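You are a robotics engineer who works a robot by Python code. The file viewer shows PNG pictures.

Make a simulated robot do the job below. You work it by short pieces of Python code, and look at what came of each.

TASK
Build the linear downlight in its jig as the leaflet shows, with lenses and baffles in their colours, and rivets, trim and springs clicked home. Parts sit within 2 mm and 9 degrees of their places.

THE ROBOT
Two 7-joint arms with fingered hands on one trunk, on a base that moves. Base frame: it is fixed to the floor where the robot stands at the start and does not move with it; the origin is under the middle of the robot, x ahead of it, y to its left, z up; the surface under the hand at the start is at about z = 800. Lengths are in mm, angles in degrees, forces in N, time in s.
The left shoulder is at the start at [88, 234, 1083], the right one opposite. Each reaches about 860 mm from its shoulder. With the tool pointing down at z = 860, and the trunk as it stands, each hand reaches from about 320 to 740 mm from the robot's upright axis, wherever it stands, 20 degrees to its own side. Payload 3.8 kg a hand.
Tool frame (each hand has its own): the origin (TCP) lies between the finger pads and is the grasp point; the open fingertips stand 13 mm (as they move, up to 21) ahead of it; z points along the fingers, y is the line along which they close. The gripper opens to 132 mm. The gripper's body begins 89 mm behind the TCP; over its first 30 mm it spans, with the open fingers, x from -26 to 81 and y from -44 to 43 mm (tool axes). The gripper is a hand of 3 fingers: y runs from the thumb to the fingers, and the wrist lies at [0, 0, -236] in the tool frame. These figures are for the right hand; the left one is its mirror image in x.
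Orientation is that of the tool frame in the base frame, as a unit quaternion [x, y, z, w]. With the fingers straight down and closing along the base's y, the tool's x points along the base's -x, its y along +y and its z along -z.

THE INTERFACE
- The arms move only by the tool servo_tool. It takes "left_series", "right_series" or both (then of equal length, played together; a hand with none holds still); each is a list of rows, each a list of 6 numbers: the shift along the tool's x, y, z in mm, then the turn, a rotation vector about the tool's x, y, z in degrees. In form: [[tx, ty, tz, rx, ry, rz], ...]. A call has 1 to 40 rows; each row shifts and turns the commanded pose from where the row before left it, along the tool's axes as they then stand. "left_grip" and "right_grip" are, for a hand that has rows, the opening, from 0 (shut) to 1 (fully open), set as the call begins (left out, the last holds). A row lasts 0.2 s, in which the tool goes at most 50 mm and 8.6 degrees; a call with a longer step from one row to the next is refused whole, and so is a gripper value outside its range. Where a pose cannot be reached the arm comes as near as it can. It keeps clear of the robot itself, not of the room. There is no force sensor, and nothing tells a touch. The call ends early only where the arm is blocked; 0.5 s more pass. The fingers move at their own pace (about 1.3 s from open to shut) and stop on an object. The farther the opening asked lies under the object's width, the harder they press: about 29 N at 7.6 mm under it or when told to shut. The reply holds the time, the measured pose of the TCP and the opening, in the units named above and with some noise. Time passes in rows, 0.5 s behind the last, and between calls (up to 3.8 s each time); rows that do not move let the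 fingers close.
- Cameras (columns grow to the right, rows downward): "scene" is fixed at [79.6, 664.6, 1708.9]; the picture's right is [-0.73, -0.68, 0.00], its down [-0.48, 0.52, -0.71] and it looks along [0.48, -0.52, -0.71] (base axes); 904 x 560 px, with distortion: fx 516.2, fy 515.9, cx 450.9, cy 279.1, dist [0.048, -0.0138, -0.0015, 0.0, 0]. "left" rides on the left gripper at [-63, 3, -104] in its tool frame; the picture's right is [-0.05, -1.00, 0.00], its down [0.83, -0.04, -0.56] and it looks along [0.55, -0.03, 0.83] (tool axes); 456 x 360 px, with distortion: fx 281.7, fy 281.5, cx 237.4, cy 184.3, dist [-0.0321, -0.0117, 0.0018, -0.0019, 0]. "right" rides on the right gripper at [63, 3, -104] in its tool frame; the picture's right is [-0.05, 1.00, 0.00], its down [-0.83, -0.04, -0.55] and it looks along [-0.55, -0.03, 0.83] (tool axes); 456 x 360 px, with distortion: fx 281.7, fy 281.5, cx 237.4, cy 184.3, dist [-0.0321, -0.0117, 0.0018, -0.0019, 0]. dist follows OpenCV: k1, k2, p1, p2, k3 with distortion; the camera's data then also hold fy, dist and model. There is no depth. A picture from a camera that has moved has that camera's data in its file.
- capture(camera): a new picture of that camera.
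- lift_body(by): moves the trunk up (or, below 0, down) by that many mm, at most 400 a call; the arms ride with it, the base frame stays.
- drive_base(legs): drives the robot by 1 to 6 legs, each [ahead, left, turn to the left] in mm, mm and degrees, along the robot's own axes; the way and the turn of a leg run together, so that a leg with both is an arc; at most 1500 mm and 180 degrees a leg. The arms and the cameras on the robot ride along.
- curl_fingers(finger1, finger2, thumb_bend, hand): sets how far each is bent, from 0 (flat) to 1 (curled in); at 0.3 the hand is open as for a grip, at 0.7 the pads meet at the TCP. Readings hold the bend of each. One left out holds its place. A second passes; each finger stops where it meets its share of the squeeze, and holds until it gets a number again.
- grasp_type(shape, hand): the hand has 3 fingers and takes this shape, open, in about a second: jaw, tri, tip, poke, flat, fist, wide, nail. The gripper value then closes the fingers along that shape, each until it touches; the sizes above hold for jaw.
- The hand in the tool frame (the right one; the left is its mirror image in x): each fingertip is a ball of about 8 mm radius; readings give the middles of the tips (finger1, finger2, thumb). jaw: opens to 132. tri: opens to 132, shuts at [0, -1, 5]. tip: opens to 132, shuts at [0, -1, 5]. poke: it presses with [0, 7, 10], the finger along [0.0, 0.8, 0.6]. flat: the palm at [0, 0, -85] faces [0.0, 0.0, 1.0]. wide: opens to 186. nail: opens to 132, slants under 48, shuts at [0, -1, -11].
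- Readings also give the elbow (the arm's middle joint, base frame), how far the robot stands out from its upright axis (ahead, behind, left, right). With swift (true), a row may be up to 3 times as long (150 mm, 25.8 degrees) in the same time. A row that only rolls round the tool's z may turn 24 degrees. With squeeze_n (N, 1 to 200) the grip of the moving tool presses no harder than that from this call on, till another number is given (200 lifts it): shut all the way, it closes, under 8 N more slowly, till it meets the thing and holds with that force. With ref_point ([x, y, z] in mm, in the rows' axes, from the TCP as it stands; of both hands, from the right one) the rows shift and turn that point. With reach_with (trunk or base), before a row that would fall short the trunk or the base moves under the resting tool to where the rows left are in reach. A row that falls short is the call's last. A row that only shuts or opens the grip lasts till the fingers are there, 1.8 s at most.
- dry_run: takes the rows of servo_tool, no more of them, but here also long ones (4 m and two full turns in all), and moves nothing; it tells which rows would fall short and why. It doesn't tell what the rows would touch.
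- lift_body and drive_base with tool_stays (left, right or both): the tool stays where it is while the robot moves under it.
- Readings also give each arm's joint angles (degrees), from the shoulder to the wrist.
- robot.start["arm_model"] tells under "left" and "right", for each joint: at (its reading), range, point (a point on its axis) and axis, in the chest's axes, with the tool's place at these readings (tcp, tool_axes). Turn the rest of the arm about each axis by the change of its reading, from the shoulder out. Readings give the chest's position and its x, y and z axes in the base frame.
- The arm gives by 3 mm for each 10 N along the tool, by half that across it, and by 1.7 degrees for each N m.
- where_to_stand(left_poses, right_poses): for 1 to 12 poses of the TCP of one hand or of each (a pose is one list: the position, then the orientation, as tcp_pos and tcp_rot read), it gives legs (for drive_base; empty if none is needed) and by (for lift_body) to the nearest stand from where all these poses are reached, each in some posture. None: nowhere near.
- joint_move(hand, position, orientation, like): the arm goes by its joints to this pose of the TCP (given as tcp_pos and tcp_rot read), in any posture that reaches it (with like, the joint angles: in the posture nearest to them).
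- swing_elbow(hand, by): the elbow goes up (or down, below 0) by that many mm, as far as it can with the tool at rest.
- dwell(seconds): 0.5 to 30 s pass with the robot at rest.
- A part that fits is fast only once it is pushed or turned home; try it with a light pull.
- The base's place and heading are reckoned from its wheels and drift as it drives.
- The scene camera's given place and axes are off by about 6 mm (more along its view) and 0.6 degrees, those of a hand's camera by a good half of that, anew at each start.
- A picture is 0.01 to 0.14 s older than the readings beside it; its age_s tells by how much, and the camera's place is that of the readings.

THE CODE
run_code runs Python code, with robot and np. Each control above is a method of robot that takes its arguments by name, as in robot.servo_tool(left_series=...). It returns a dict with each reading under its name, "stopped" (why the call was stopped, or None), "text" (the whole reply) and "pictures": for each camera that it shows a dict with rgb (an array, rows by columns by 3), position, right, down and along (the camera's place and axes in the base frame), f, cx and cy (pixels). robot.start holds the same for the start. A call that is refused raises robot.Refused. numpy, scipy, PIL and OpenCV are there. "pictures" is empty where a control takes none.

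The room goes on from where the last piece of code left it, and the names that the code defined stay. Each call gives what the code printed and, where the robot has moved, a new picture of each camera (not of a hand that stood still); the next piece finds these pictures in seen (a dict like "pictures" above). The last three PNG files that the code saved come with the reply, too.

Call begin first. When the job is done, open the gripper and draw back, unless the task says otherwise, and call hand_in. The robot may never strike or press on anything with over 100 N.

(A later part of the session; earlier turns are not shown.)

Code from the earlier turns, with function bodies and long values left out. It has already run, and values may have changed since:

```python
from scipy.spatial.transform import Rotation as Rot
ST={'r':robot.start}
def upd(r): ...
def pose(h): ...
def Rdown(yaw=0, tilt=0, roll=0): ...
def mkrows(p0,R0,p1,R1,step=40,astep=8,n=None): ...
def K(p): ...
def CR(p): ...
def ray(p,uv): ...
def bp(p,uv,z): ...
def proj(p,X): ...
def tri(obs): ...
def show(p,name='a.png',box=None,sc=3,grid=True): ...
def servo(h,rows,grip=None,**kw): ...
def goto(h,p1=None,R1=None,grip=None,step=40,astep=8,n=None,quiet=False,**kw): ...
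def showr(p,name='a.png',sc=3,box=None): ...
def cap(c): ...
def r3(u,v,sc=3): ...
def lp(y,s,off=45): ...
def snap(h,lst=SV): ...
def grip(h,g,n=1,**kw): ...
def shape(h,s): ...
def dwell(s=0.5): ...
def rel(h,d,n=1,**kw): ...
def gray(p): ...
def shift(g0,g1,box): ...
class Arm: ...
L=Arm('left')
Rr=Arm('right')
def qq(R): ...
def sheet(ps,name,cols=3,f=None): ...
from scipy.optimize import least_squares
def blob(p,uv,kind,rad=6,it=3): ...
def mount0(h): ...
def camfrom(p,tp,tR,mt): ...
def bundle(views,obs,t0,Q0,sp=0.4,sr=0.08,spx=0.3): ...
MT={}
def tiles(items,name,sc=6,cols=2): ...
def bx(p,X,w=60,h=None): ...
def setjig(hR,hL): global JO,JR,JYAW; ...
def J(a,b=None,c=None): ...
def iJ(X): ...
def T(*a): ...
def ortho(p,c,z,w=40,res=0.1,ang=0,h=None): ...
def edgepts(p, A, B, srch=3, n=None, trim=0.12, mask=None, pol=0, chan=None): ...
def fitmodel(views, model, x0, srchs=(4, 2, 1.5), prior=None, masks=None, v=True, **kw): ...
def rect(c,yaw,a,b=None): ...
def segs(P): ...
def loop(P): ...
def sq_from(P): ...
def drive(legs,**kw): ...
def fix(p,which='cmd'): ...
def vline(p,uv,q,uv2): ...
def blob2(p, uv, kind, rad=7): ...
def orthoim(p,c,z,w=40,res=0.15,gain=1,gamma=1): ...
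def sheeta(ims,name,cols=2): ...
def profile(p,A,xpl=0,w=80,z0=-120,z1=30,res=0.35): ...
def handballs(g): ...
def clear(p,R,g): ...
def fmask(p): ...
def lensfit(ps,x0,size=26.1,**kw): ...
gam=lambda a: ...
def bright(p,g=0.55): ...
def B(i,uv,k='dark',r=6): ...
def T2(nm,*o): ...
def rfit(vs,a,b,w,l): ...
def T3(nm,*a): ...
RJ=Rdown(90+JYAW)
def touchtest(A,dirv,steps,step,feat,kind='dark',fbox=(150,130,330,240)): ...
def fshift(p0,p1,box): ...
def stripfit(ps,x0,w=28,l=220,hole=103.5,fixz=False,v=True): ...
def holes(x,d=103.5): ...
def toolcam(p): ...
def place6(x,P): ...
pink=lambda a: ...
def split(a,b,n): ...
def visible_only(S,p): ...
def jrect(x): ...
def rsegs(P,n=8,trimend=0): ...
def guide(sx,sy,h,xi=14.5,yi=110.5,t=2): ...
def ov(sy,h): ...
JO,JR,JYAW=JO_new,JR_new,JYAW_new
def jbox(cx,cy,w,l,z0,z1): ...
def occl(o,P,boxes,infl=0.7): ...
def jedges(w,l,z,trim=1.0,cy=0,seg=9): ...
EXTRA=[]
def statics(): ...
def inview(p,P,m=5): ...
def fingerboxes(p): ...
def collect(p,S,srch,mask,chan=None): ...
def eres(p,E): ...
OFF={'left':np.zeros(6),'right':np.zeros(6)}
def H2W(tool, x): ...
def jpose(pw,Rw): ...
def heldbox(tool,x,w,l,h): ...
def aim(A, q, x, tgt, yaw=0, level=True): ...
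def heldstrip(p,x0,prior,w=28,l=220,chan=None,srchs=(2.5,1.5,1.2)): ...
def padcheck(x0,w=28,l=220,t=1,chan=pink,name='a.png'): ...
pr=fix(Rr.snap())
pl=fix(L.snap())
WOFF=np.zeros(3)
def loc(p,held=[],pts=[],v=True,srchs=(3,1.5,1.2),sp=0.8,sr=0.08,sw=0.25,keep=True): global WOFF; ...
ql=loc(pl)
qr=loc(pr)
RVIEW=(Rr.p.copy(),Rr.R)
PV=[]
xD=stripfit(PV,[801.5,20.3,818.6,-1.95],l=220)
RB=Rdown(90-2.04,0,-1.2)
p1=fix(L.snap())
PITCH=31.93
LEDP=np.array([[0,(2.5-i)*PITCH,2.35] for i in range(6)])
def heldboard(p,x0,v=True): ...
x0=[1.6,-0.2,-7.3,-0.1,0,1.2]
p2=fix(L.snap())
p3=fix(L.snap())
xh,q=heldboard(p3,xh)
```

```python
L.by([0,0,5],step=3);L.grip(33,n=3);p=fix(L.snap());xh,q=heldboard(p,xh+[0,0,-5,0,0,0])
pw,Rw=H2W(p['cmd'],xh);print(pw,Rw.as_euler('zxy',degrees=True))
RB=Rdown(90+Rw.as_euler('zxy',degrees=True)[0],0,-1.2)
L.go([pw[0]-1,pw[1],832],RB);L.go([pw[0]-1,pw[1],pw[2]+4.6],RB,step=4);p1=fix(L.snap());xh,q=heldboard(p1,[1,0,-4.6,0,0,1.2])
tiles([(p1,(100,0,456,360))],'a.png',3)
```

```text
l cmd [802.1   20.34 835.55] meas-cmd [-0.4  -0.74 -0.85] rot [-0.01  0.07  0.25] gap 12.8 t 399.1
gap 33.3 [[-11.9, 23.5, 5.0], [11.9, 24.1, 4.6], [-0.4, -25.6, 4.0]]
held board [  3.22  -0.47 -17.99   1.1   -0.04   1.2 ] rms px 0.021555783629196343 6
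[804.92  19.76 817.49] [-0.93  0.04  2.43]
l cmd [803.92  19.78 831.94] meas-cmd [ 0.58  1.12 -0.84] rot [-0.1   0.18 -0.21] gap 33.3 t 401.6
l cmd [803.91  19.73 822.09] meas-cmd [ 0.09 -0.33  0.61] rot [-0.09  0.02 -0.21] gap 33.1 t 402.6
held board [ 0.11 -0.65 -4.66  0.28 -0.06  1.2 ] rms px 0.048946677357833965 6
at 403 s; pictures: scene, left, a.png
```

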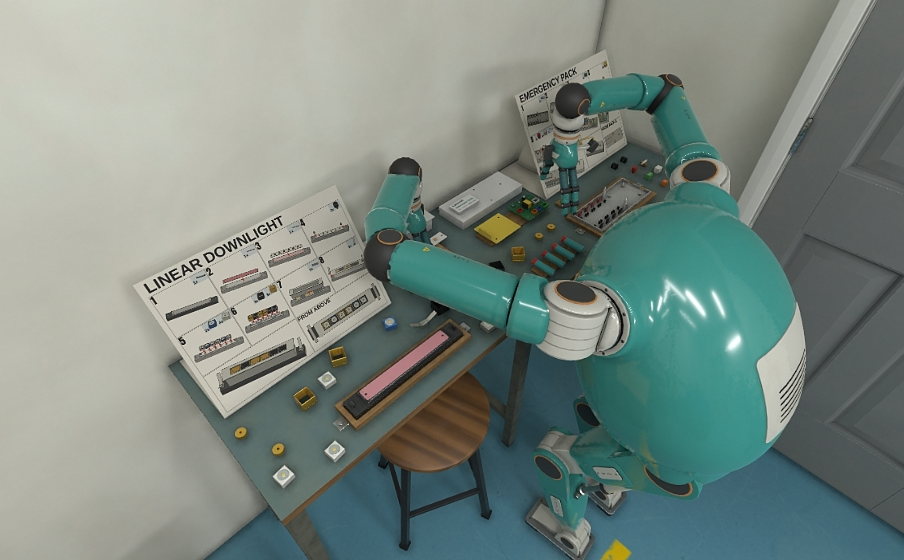

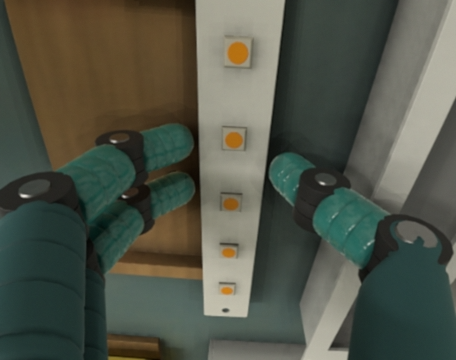

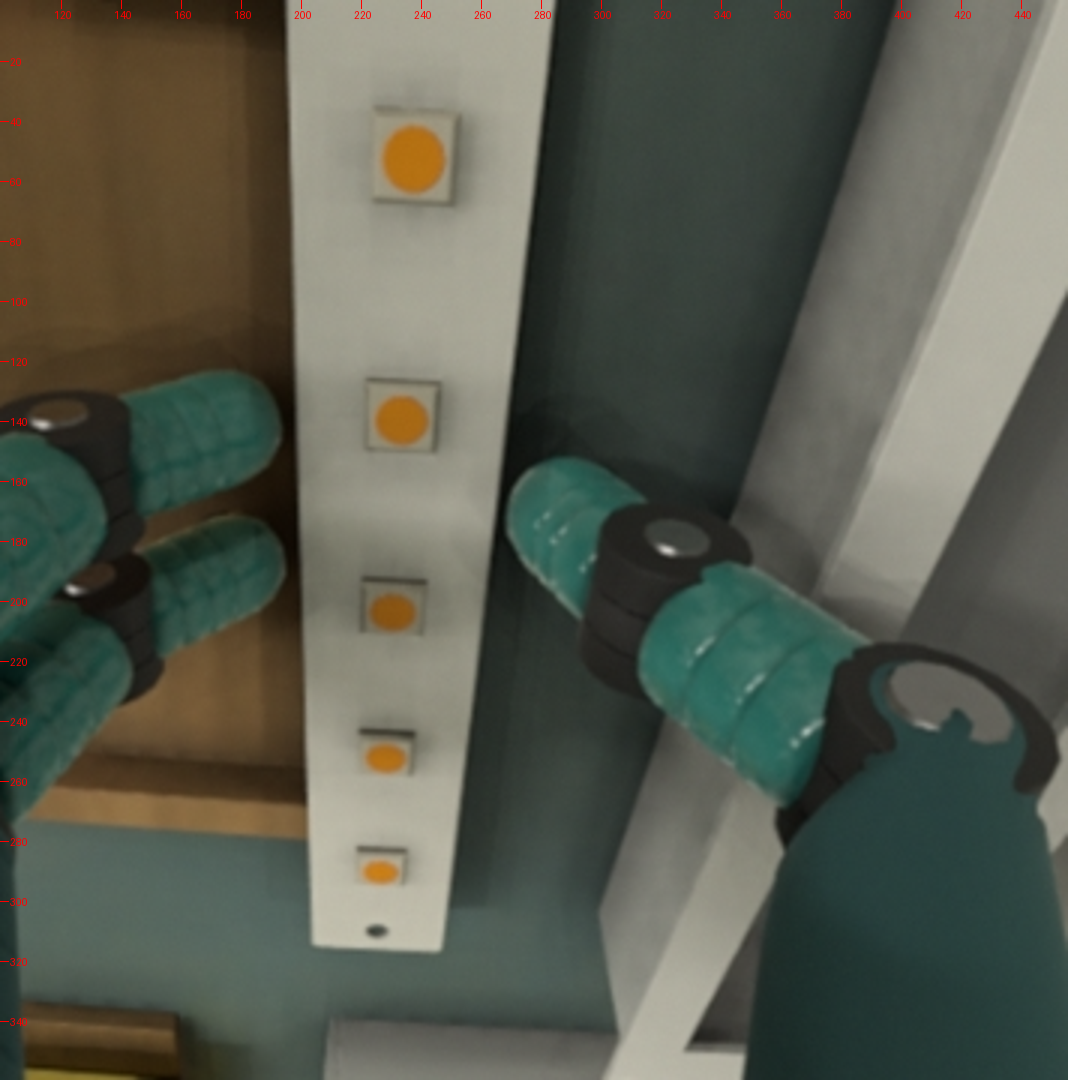

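```python
L.by([-0.8,0,-1.0],learn=False);xh[5]=-1.2
L.grip(0,n=4,squeeze_n=6);p2=fix(L.snap());xh,q=heldboard(p2,xh+[0.8,0,1,0,0,0])
L.by([-2,0,5],step=2.5);p3=fix(L.snap());xh,q=heldboard(p3,xh);print(ST['r']['left_finger_gap'])
dwell(1);p3=fix(L.snap());xh,q=heldboard(p3,xh);print(ST['r']['left_finger_gap'],p3['tips'])
tiles([(q_,(130,100,340,330)) for q_ in(p2,p3)],'a.png',4)
```

```text
l cmd [803.11  19.73 821.09] meas-cmd [0.09 0.07 0.41] rot [-0.01  0.1  -0.05] gap 33.9 t 403.6
gap 23.8 [[-12.0, 19.6, 5.3], [12.3, 19.9, 6.4], [0.2, -20.8, 3.8]]
held board [ 0.39 -0.67 -3.65  0.17 -0.09 -1.2 ] rms px 0.05830493528950731 6
l cmd [801.11  19.75 826.09] meas-cmd [-0.11  0.45  0.31] rot [-0.   0.1 -0.2] gap 23.4 t 406.3
held board [ 0.42 -0.66 -3.72  0.18 -0.14 -1.19] rms px 0.05859347772266508 6
23.4
held board [ 0.41 -0.66 -3.73  0.18 -0.14 -1.19] rms px 0.05561235566087877 6
23.4 [[-12.0, 19.6, 5.3], [12.3, 19.9, 6.4], [0.2, -20.8, 3.8]]
at 408 s; pictures: scene, left, a.png
```

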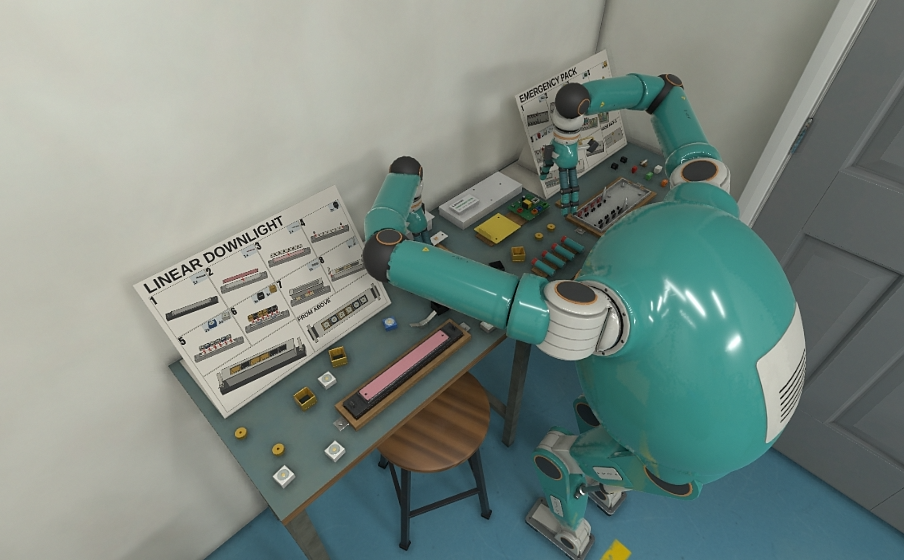

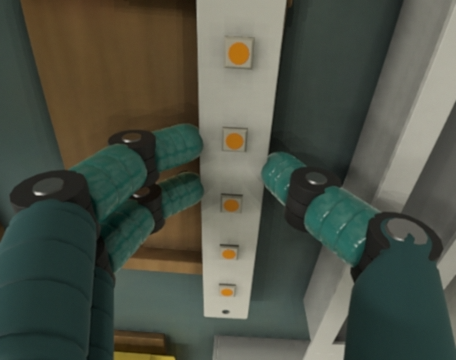

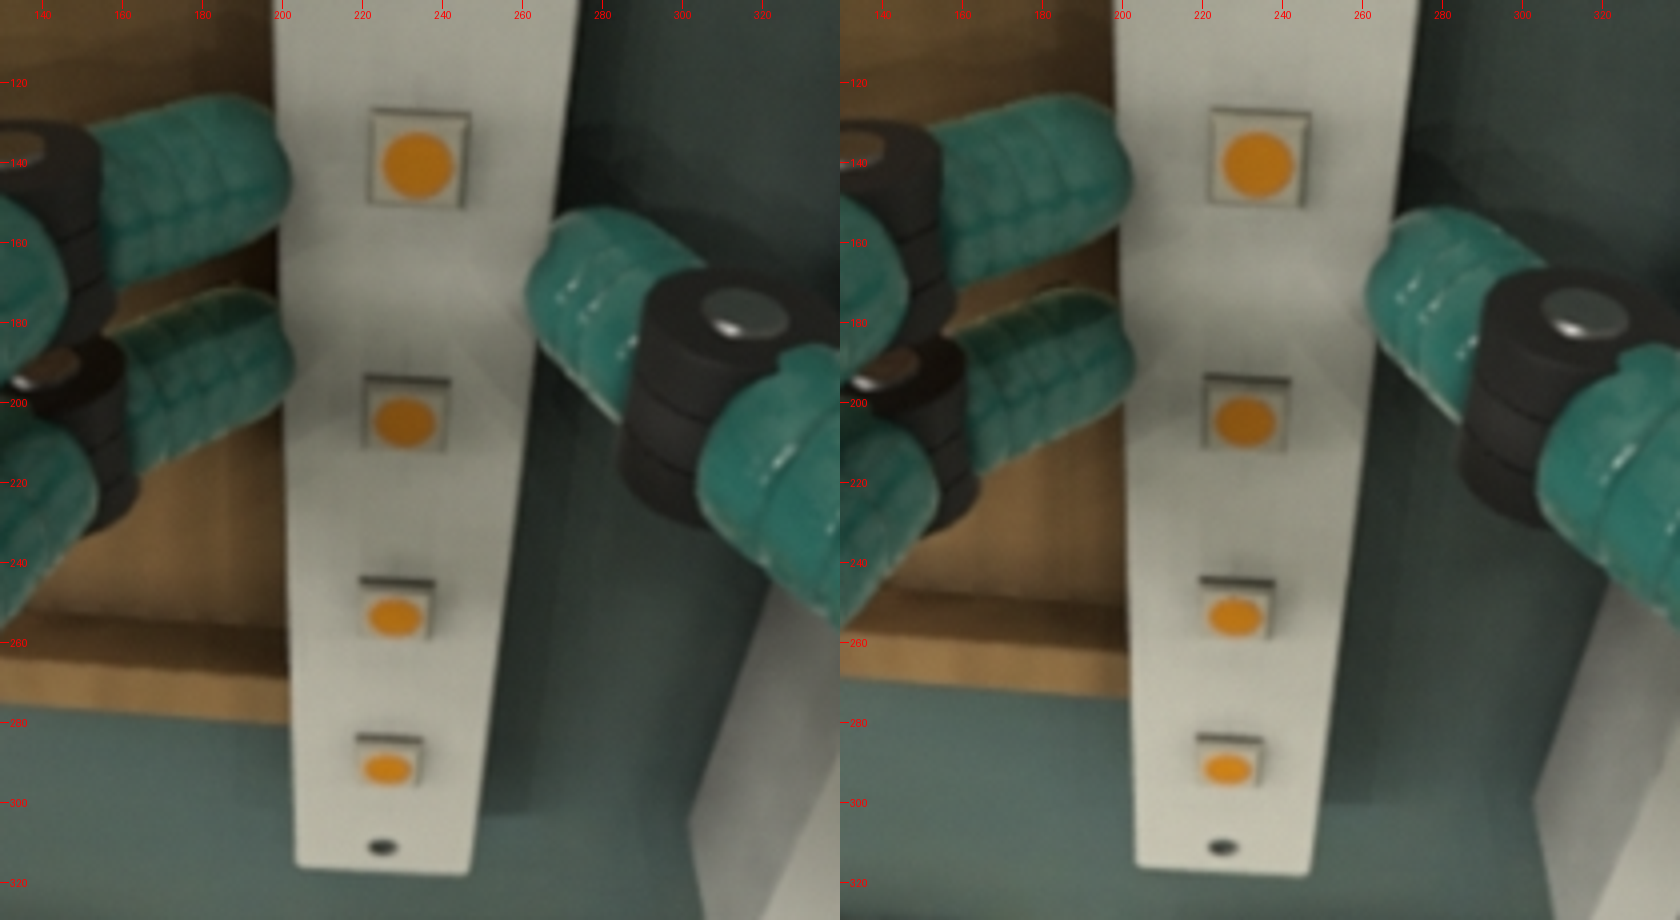

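```python
RB=Rdown(90-2.9,0,-1.2)
L.go([752,20.3,826],RB,step=12);L.go([752,20.3,820.8],RB,step=3);dwell(0.5)
L.grip(38,n=3);L.by([0,0,45],step=12);shape('left','nail');L.grip(35,n=3)
p=fix(L.snap());xh,q=heldboard(p,[0.4,-0.6,-48.3,0.2,0,0])
pw,Rw=H2W(p['cmd'],xh);print(pw,Rw.as_euler('zxy',degrees=True))
RB=Rdown(90+Rw.as_euler('zxy',degrees=True)[0])
L.go([pw[0]-1.2,pw[1],825],RB,step=14);L.go([pw[0]-1.2,pw[1],pw[2]-6.8],RB,step=5);p1=fix(L.snap());xh,q=heldboard(p1,[1.2,0,6.8,0,0,0])
tiles([(p1,(130,100,340,340))],'a.png',4)
```

```text
l cmd [752.01  20.29 826.  ] meas-cmd [-0.61 -0.59  0.4 ] rot [ 0.29 -0.08 -0.01] gap 23.4 t 409.7
l cmd [752.    20.31 820.77] meas-cmd [-1.    0.49 -0.57] rot [ 0.3   0.09 -0.02] gap 23.4 t 410.3
gap 36.9 [[-12.6, 27.1, 6.6], [11.5, 27.3, 5.8], [0.4, -29.0, 4.4]]
l cmd [751.98  20.34 865.78] meas-cmd [0.32 0.16 0.72] rot [0.22 0.02 0.06] gap 36.1 t 413.6
gap 35.8 [[-12.0, 25.8, -11.7], [12.0, 25.9, -11.3], [1.0, -27.2, -11.7]]
held board [  1.    -1.74 -48.79   0.16  -0.42   0.  ] rms px 0.03762632888848993 6
[751.87  18.6  816.98] [-2.75 -0.37  1.22]
l cmd [750.74  18.66 825.06] meas-cmd [0.86 1.14 1.24] rot [ 0.01  0.31 -0.01] gap 35.8 t 418.7
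l cmd [750.7   18.58 810.18] meas-cmd [ 1.2  -0.28 -0.48] rot [ 0.17  0.31 -0.01] gap 35.8 t 419.6
held board [ 0.46  0.98  7.31  0.12 -0.17  0.  ] rms px 0.061914295332990955 6
at 420 s; pictures: scene, left, a.png
```

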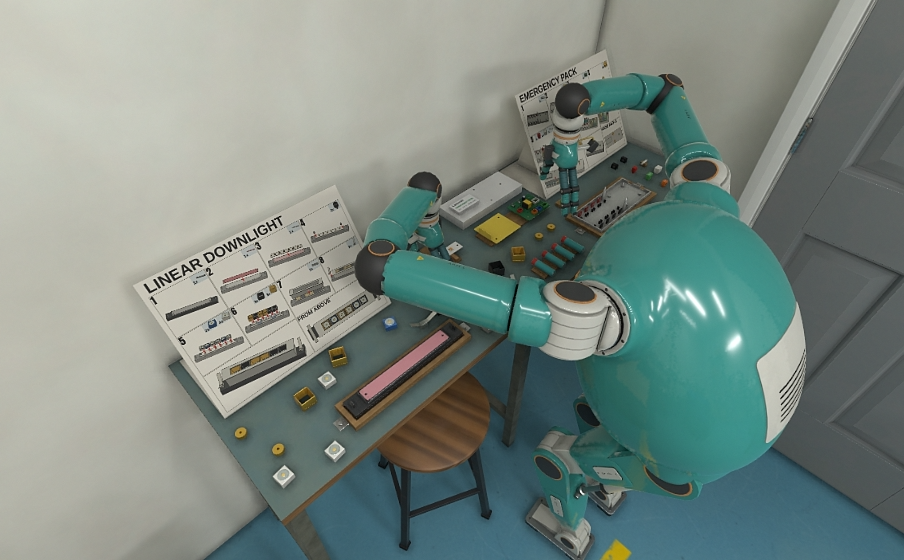

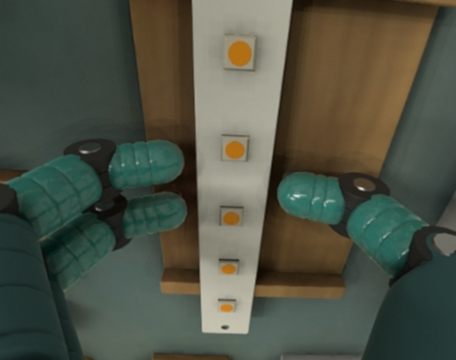

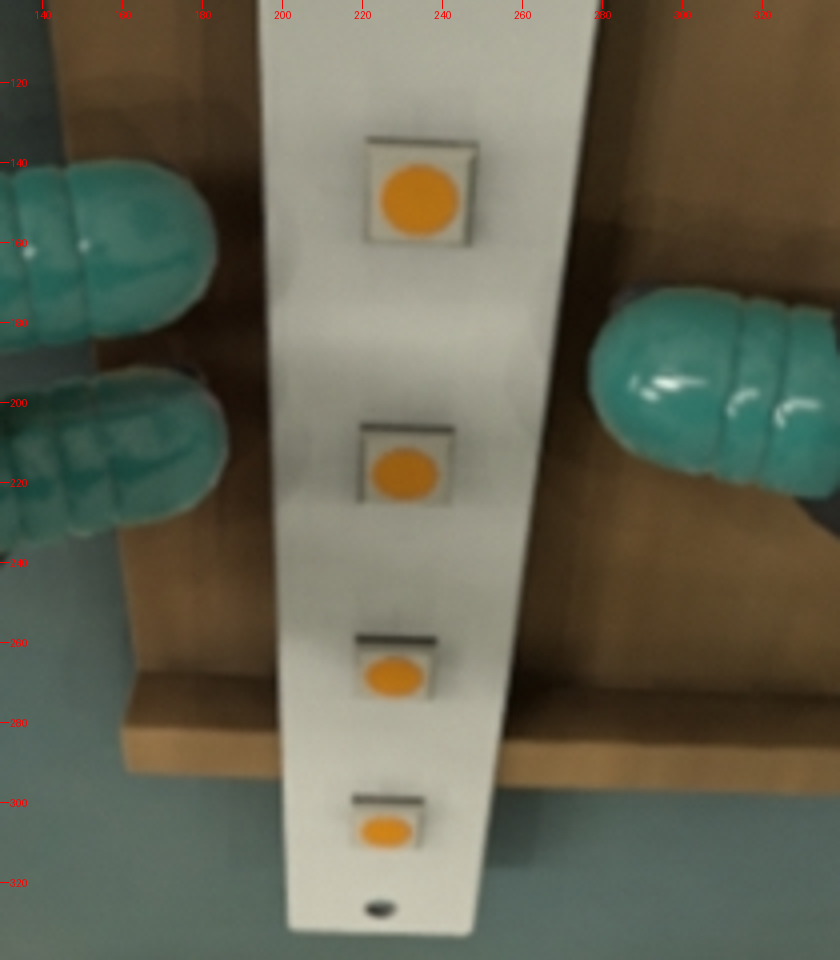

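```python
L.by([-0.6,1.0,0],learn=False)
L.grip(18,n=6,squeeze_n=5);p2=fix(L.snap());xh,q=heldboard(p2,xh+[1,-1,-0.7,0,0,0])
L.by([0,0,6],step=3);p3=fix(L.snap());xh,q=heldboard(p3,xh);print(ST['r']['left_finger_gap'])
dwell(1.5);p3=fix(L.snap());xh,q=heldboard(p3,xh);print(ST['r']['left_finger_gap'],p3['tips'])
tiles([(q_,(130,100,340,340)) for q_ in(p2,p3)],'a.png',4)
```

```text
l cmd [750.1   19.58 810.18] meas-cmd [ 0.8   1.02 -0.18] rot [ 0.09  0.23 -0.01] gap 35.8 t 420.7
gap 22.5 [[-12.6, 18.0, -11.7], [12.2, 18.5, -11.6], [0.3, -20.9, -12.9]]
held board [ 1.42 -0.02  5.78  0.2  -0.21  0.01] rms px 0.06140455316491199 6
l cmd [750.14  19.58 816.17] meas-cmd [ 0.86 -0.18 -0.77] rot [ 0.09  0.23 -0.01] gap 20.6 t 423.8
held board [ 2.39 -0.08  4.66 -0.01 -0.38  0.02] rms px 0.1065812834745553 6
20.3
held board [ 2.42 -0.04  4.8  -0.06 -0.13  0.02] rms px 0.09424204423977535 6
20.2 [[-11.7, 16.5, -11.7], [12.3, 16.4, -11.9], [0.1, -21.1, -10.8]]
at 426 s; pictures: scene, left, a.png
```

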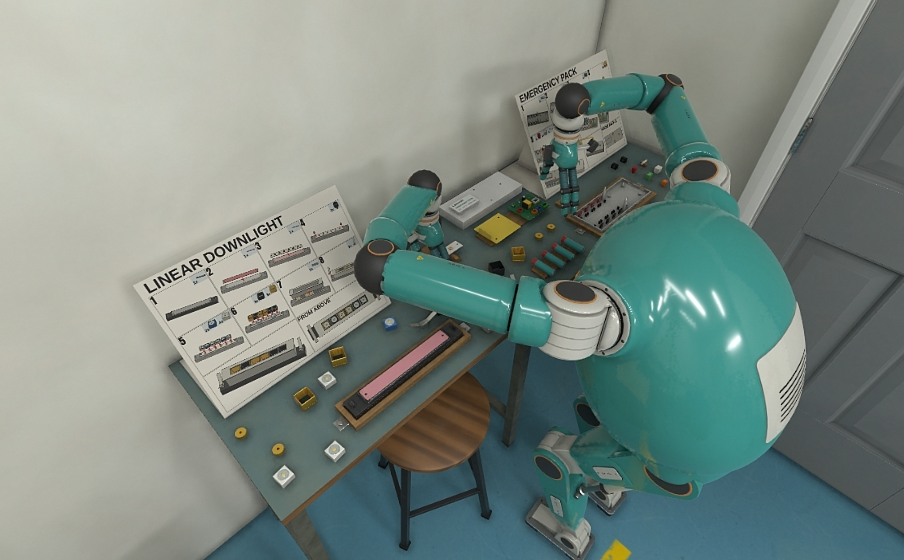

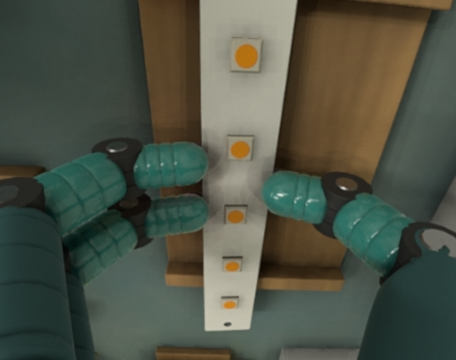

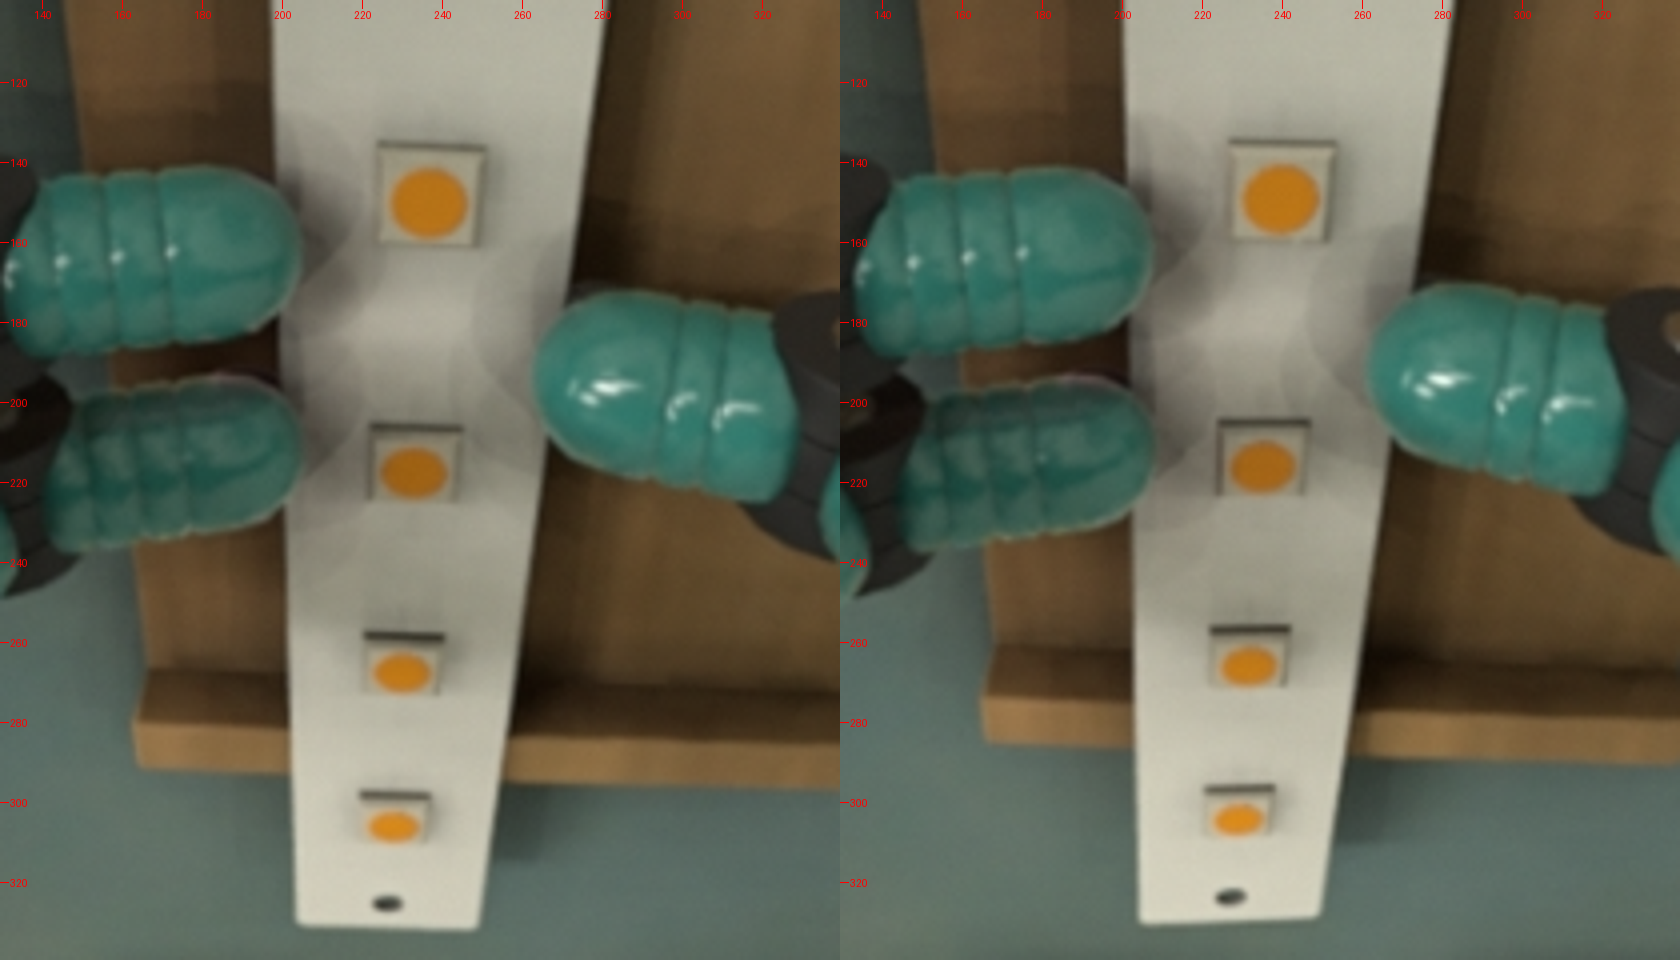

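```python
def heldboard(p,x0,v=True):
    q=toolcam(p);x=np.r_[x0[:6],0.0,0.0];m=fmask(p)
    for it,sr in enumerate((3,1.5,1.5)):
        P=place6(x,LEDP);ok=inview(q,P,14);ob=[(LEDP[i],blob2(p,proj(q,P[i]),'orange',max(8,1900/np.linalg.norm(P[i]-q['position'])))) for i in range(6) if ok[i]]
        def em(x): return [place6(x,[[-11.5,-110-x[6],0],[11.5,-110-x[6],0]])]+[place6(x,[[s*(14+x[7]),y,0],[s*(14+x[7]),y+20,0]]) for s in(1,-1) for y in(-105,-85,-65,18,38)]
        EE=[]
        if it:
            H=place6(x,[0,-103.45,0])
            if inview(q,H,8)[0]: ob.append((np.array([0,-103.45,0]),blob2(p,proj(q,H),'dark',5)))
            for j,(a,b) in enumerate(em(x)):
                if j and it<9 and not USE_SIDES: continue
                e=edgepts(q,a,b,2.5 if it==1 else 1.2,mask=m,trim=0.02)
                if e:EE.append((j,np.array([k[0] for k in e]),np.array([k[1] for k in e])))
        P0=np.array([o[0] for o in ob]);U=np.array([o[1] for o in ob])
        def f(x):
            r=[(proj(q,place6(x,P0))-U).ravel()/0.1,[(x[5]-x0[5])/(5 if it else .1),x[6]/0.5,x[7]/0.3]];M=em(x)
            for j,ss,uv in EE:
                a,b=M[j];r.append(eres(q,[a+np.outer(ss,b-a),np.tile((b-a)/20,(len(ss),1)),uv])/0.3)
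            return np.concatenate(r)
        s=least_squares(f,x,loss='soft_l1');x=s.x
    if v:print('held board',x,'med',round(float(np.median(abs(s.fun))),2),len(ob))
    return x[:6],q
USE_SIDES=False
print(heldboard(p1,np.array([0.46,0.98,7.31,0.12,-0.17,0]))[0])
xh,q=heldboard(p3,xh)
L.by([0,0,65],step=15);L.go([640,150,890],RJ,step=20);L.go(J(-2,0,45),RJ,step=20)
Rr.go([600,-200,950],Rdown(60));Rr.go([570,0,910],RJ);Rr.go(*RVIEW,step=25)
pl=fix(L.snap());xh,q=heldboard(pl,xh);hb=[heldbox(pl['cmd'],xh,28,220,1.6)];ql=loc(pl,hb,keep=False);print(jpose(*H2W(ql['tool'],xh)))
```

```text
held board [ 0.47  0.98  7.31  0.13 -0.17 -0.03  0.13  0.  ] med 0.15 6
[ 0.47  0.98  7.31  0.13 -0.17 -0.03]
held board [ 2.27 -0.04  4.8  -0.04 -0.13  3.89  0.36  0.  ] med 0.15 6
l cmd [750.18  19.64 881.17] meas-cmd [0.52 0.76 0.13] rot [0.09 0.23 0.06] gap 20.2 t 427.7
l cmd [639.97 150.02 890.02] meas-cmd [-0.37 -0.22 -0.12] rot [0.09 0.24 0.03] gap 19.2 t 430.1
l cmd [566.28 268.39 876.64] meas-cmd [-0.98  0.51 -0.14] rot [0.09 0.24 0.02] gap 19.0 t 432.1
r cmd [ 599.99 -200.05  949.97] meas-cmd [-0.19 -1.05 -0.57] rot [-0.26 -0.01  0.  ] gap 131.3 t 433.4
r cmd [570.06  -0.04 909.9 ] meas-cmd [ 1.14 -1.16 -2.2 ] rot [ 0.   -0.   -0.05] gap 131.3 t 435.3
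r cmd [560.85 108.47 866.58] meas-cmd [ 2.15 -1.17 -1.08] rot [-0.23  0.24 -0.12] gap 131.3 t 436.7
held board [ 1.97  0.01  4.65 -0.02  0.01  2.25  0.62  0.  ] med 0.18 6
loc l [-0.52 -0.71 -0.5   0.04 -0.   -0.22] wood [-0.59 -0.26 -0.04] sd [0.26 0.54 0.16] n 199 med 0.06
[-0.59 -0.75 49.14 -0.23  0.05  2.25]
at 437 s; pictures: scene, right, left
```

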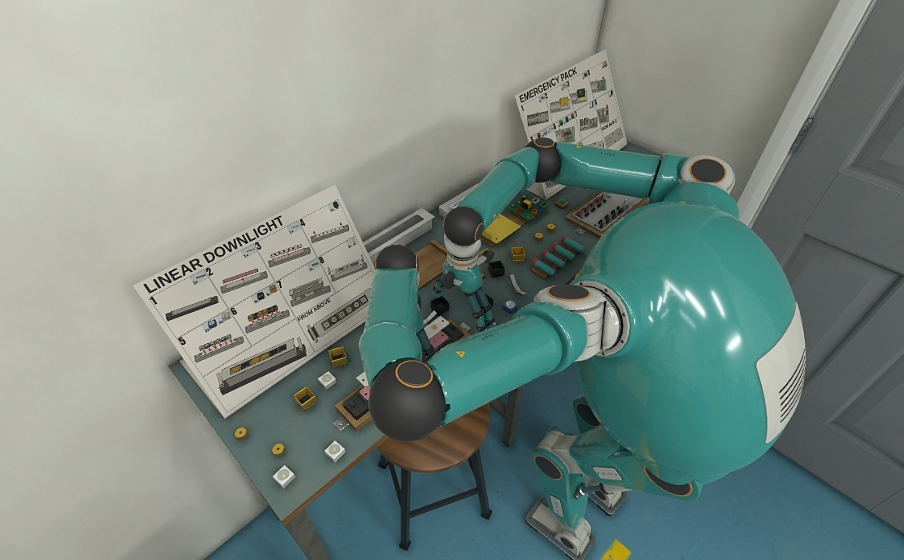

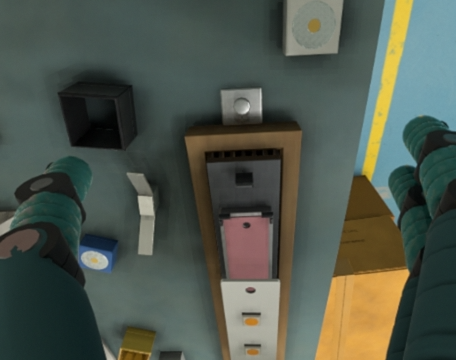

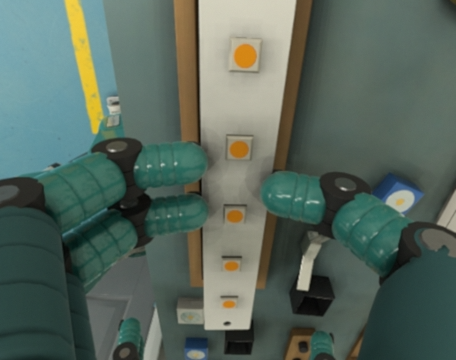

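```python
def boardcheck(x0,name='a.png'):
    pl=fix(L.snap());pr=fix(Rr.snap(0));xh,q=heldboard(pl,x0)
    hb=[heldbox(pl['cmd'],xh,28,220,1.6)];ql=loc(pl,hb);qr=loc(pr,hb);OFF['left']=ql['off']*[1,1,0.5,0,0,1];OFF['right']=qr['off']
    pw,Rw=H2W(ql['tool'],xh);print('part in jig',jpose(pw,Rw))
    H=pw+Rw.apply(LEDP[5]);X,e=tri([(k,blob2(k,proj(k,H),'orange',10)) for k in(ql,qr)]);print('LED6 by stereo',iJ(X),e,'by model',iJ(H))
    O=[J(rect([0,0,iJ(pw)[2]],0,28,220))[2:4]]
    tiles([(bright(qr,.8),bx(qr,J(0,-110,0),45),O),(bright(ql,.8),bx(ql,J(0,-110,0),45),O)],name,8,3)
    return xh,ql,qr
pt,Rt=aim(L,ql,xh,[0,0,12]);L.go(pt,Rt,step=10);xh,ql,qr=boardcheck(xh)
pt,Rt=aim(L,ql,xh,[0,0,6.6]);L.go(pt,Rt,step=3);xh,ql,qr=boardcheck(xh,'b.png')
```

```text
l cmd [567.08 269.09 839.37] meas-cmd [ 0.12  0.61 -1.67] rot [ 0.27 -0.02 -0.2 ] gap 19.0 t 438.4
held board [ 1.94  0.    4.62 -0.01 -0.05  2.64  0.48  0.  ] med 0.34 6
loc l [ 0.47 -0.09 -0.33  0.18 -0.04 -0.36] wood [-0.46 -0.29  0.03] sd [0.04 0.48 0.09] n 543 med 0.15
loc r [-0.07 -1.3  -1.25 -0.05  0.02 -0.06] wood [-0.52 -0.27 -0.02] sd [0.11 0.13 0.19] n 442 med 0.12
part in jig [ 0.92  0.65 12.09 -0.14  0.07  0.35]
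LED6 by stereo [  0.63 -80.14  13.68] [array([-0.3, -0. ]), array([-0.3,  0. ])] by model [  0.74 -79.18  14.34]
l cmd [566.2  268.49 833.84] meas-cmd [1.2  0.71 0.96] rot [-0.23 -0.22  0.14] gap 19.0 t 439.5
held board [ 1.95 -0.    4.61 -0.01 -0.06  2.52  0.58  0.  ] med 0.29 6
loc l [ 0.39 -0.51  0.36  0.01 -0.03  0.05] wood [-0.51 -0.23  0.05] sd [0.03 0.41 0.07] n 663 med 0.1
loc r [-0.07 -1.34 -1.17 -0.04  0.02 -0.04] wood [-0.58 -0.28  0.01] sd [0.11 0.13 0.2 ] n 427 med 0.12
part in jig [-0.03 -0.39  7.25  0.41 -0.18 -0.12]
LED6 by stereo [  0.45 -80.91   9.38] [array([-0.3, -0. ]), array([-0.2,  0. ])] by model [  0.54 -80.2    9.86]
at 440 s; pictures: scene, left, a.png, b.png
```

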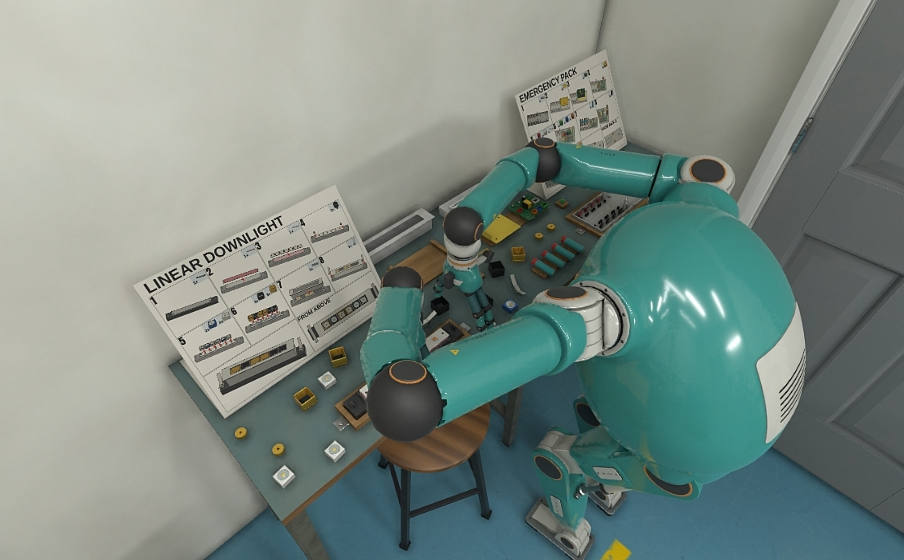

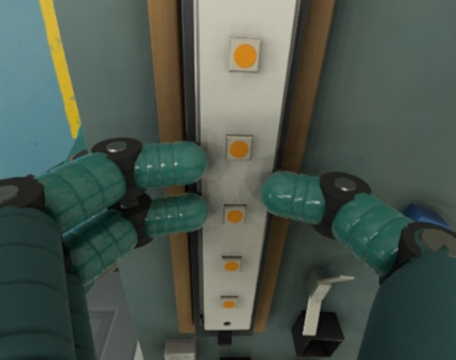

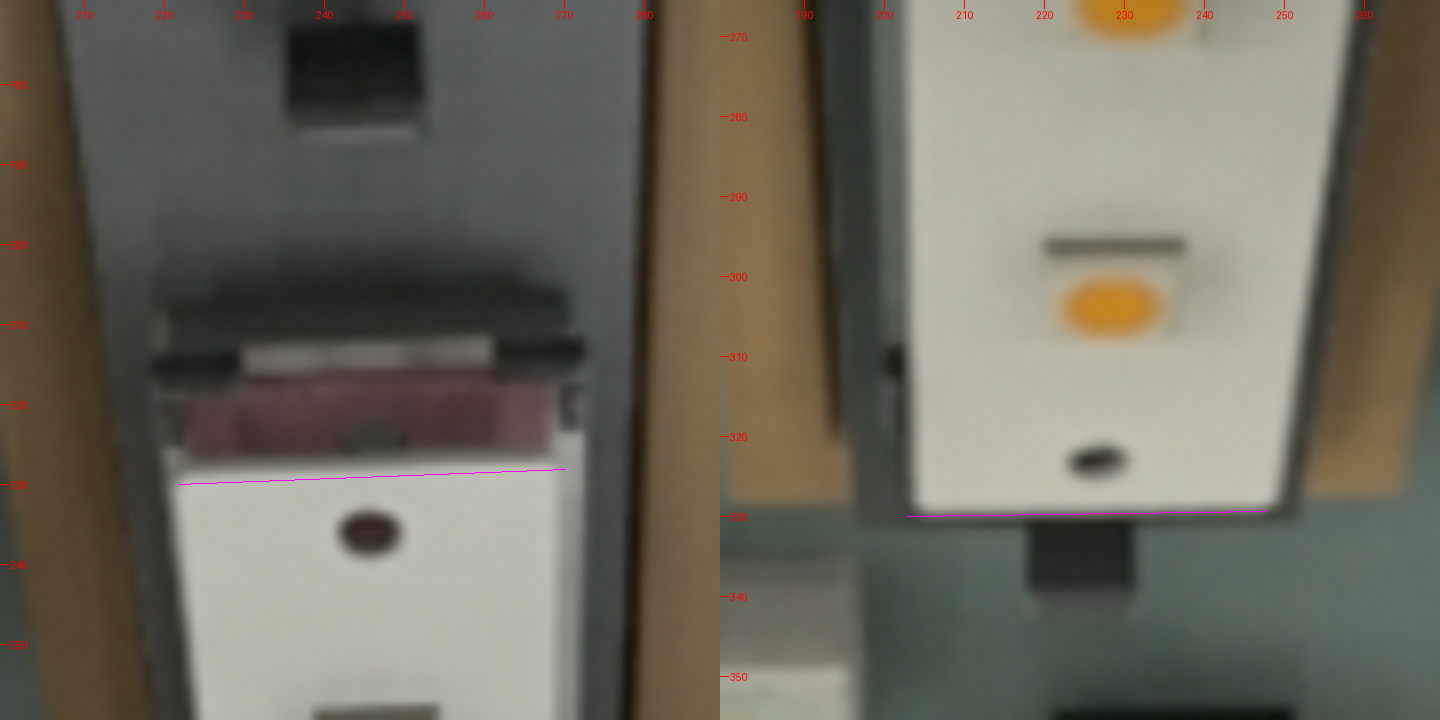

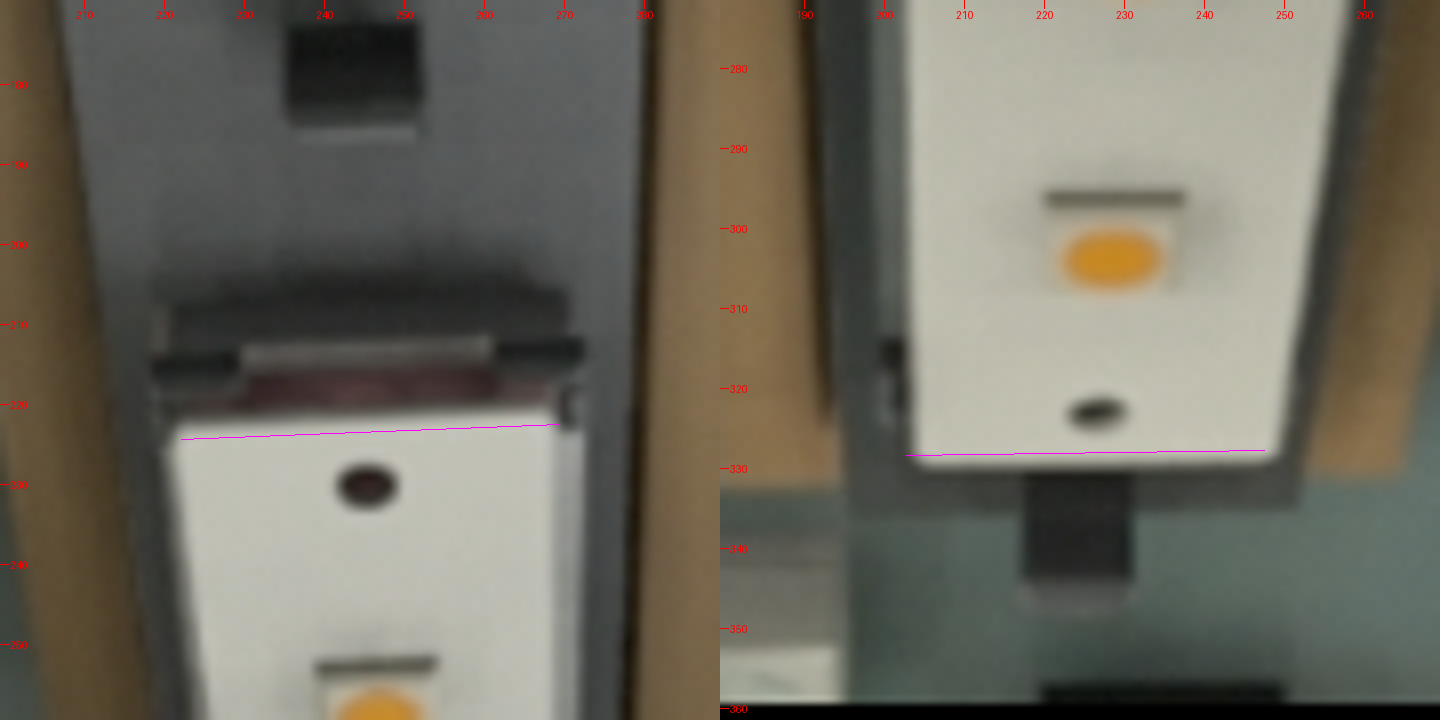

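```python
def boardstate(x0):
    pl=fix(L.snap());pr=fix(Rr.snap(0));xh,q=heldboard(pl,x0,v=False)
    hb=[heldbox(pl['cmd'],xh,28,220,1.6)];ql=loc(pl,hb,v=False);qr=loc(pr,hb,v=False);OFF['left']=ql['off']*[1,1,0.5,0,0,1];OFF['right']=qr['off']
    pw,Rw=H2W(ql['tool'],xh);jp=jpose(pw,Rw)
    H=pw+Rw.apply(LEDP[5]);X,e=tri([(k,blob2(k,proj(k,H),'orange',10)) for k in(ql,qr)]);dy=(iJ(X)-iJ(H))[1]
    jp[1]+=0.7*dy;print('board',jp,'stereo dy',round(dy,2),'hand',xh)
    return xh,ql,qr,jp
def nudge(A,d,yaw=0,**kw):
    return A.go(A.p+JR@np.array(d,float),Rot.from_euler('z',yaw,degrees=True)*A.R,learn=False,q=True,**kw)
xh,ql,qr,jp=boardstate(xh)
for i in range(8):
    if abs(jp[0])+abs(np.radians(jp[3])*110)<0.32 and abs(jp[1])<0.3: break
    nudge(L,[-jp[0]*0.8,-jp[1]*0.8,(6.2-jp[2])*0.7],-jp[3]*0.7);xh,ql,qr,jp=boardstate(xh)
```

```text
board [ 0.07 -1.    7.32  0.42 -0.16 -0.09] stereo dy -0.56 hand [ 1.95 -0.    4.61 -0.01 -0.06  2.55]
board [-0.73 -0.42  6.12 -0.1  -0.12 -0.13] stereo dy -0.25 hand [ 1.94  0.    4.61 -0.01 -0.04  2.52]
board [ 0.01  0.32  6.09 -0.07 -0.11 -0.12] stereo dy -0.3 hand [ 1.94  0.    4.61 -0.01 -0.05  2.51]
board [ 0.03  0.32  6.09 -0.09 -0.13 -0.12] stereo dy -0.35 hand [ 1.94  0.    4.6  -0.01 -0.05  2.51]
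board [ 0.49 -0.65  6.45 -0.07 -0.14 -0.06] stereo dy -0.71 hand [ 1.94  0.    4.61 -0.01 -0.04  2.56]
board [-0.37  0.    6.18  0.38 -0.09  0.01] stereo dy -0.47 hand [ 1.93  0.01  4.64 -0.04  0.01  2.65]
board [ 0.17  0.37  6.17 -0.06 -0.12 -0.14] stereo dy -0.44 hand [ 1.94 -0.    4.6  -0.01 -0.05  2.49]
board [ 0.19  0.4   6.21 -0.07 -0.12 -0.16] stereo dy -0.41 hand [ 1.94  0.    4.61 -0.01 -0.05  2.47]
board [ 0.19  0.41  6.21 -0.07 -0.12 -0.13] stereo dy -0.43 hand [ 1.94  0.    4.61 -0.01 -0.05  2.5 ]
at 448 s; pictures: scene
```

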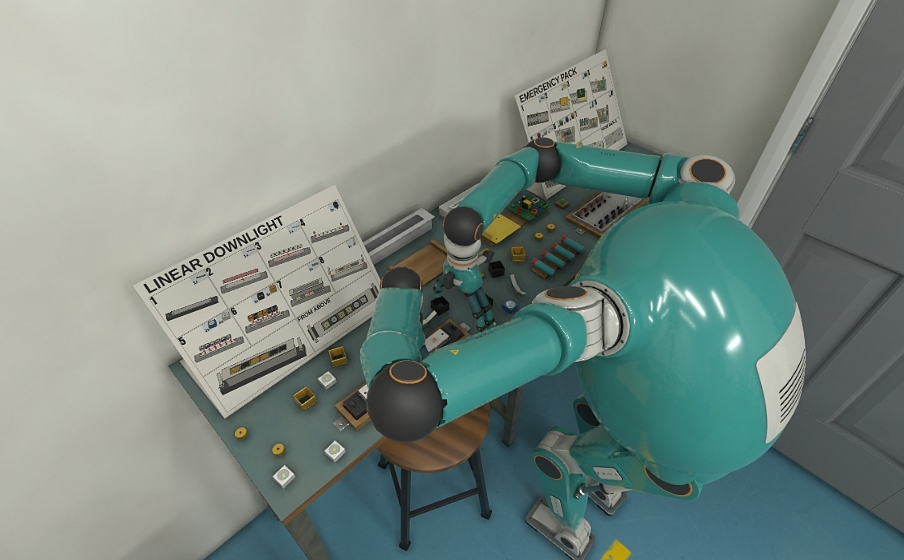

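```python
nudge(L,[0,0.1,-1.6]);xh,ql,qr,jp=boardstate(xh)
nudge(L,[-jp[0]*0.5,-jp[1]*0.5,-1.4]);xh,ql,qr,jp=boardstate(xh)
def endtiles(ql,qr,z,name='a.png'):
    O=[J(rect([0,0,z],0,28,220))[2:4]]
    tiles([(bright(qr,.8),bx(qr,J(0,-110,0),45),O),(bright(ql,.8),bx(ql,J(0,-110,0),45),O)],name,8,3)
endtiles(ql,qr,jp[2]);L.rep()
```

```text
board [ 0.09  0.36  4.57 -0.1   0.24 -0.16] stereo dy -0.41 hand [ 1.93 -0.    4.6  -0.01  0.3   2.48]
board [ 0.08 -0.49  3.45 -0.1  -0.07 -0.3 ] stereo dy -0.29 hand [ 1.95 -0.    4.59  0.02  0.03  2.34]
l cmd [566.29 268.93 830.12] meas-cmd [ 1.71 -0.53  0.68] rot [-0.13  0.01 -0.03] gap 18.9 t 449.9
at 450 s; pictures: scene, a.png
```

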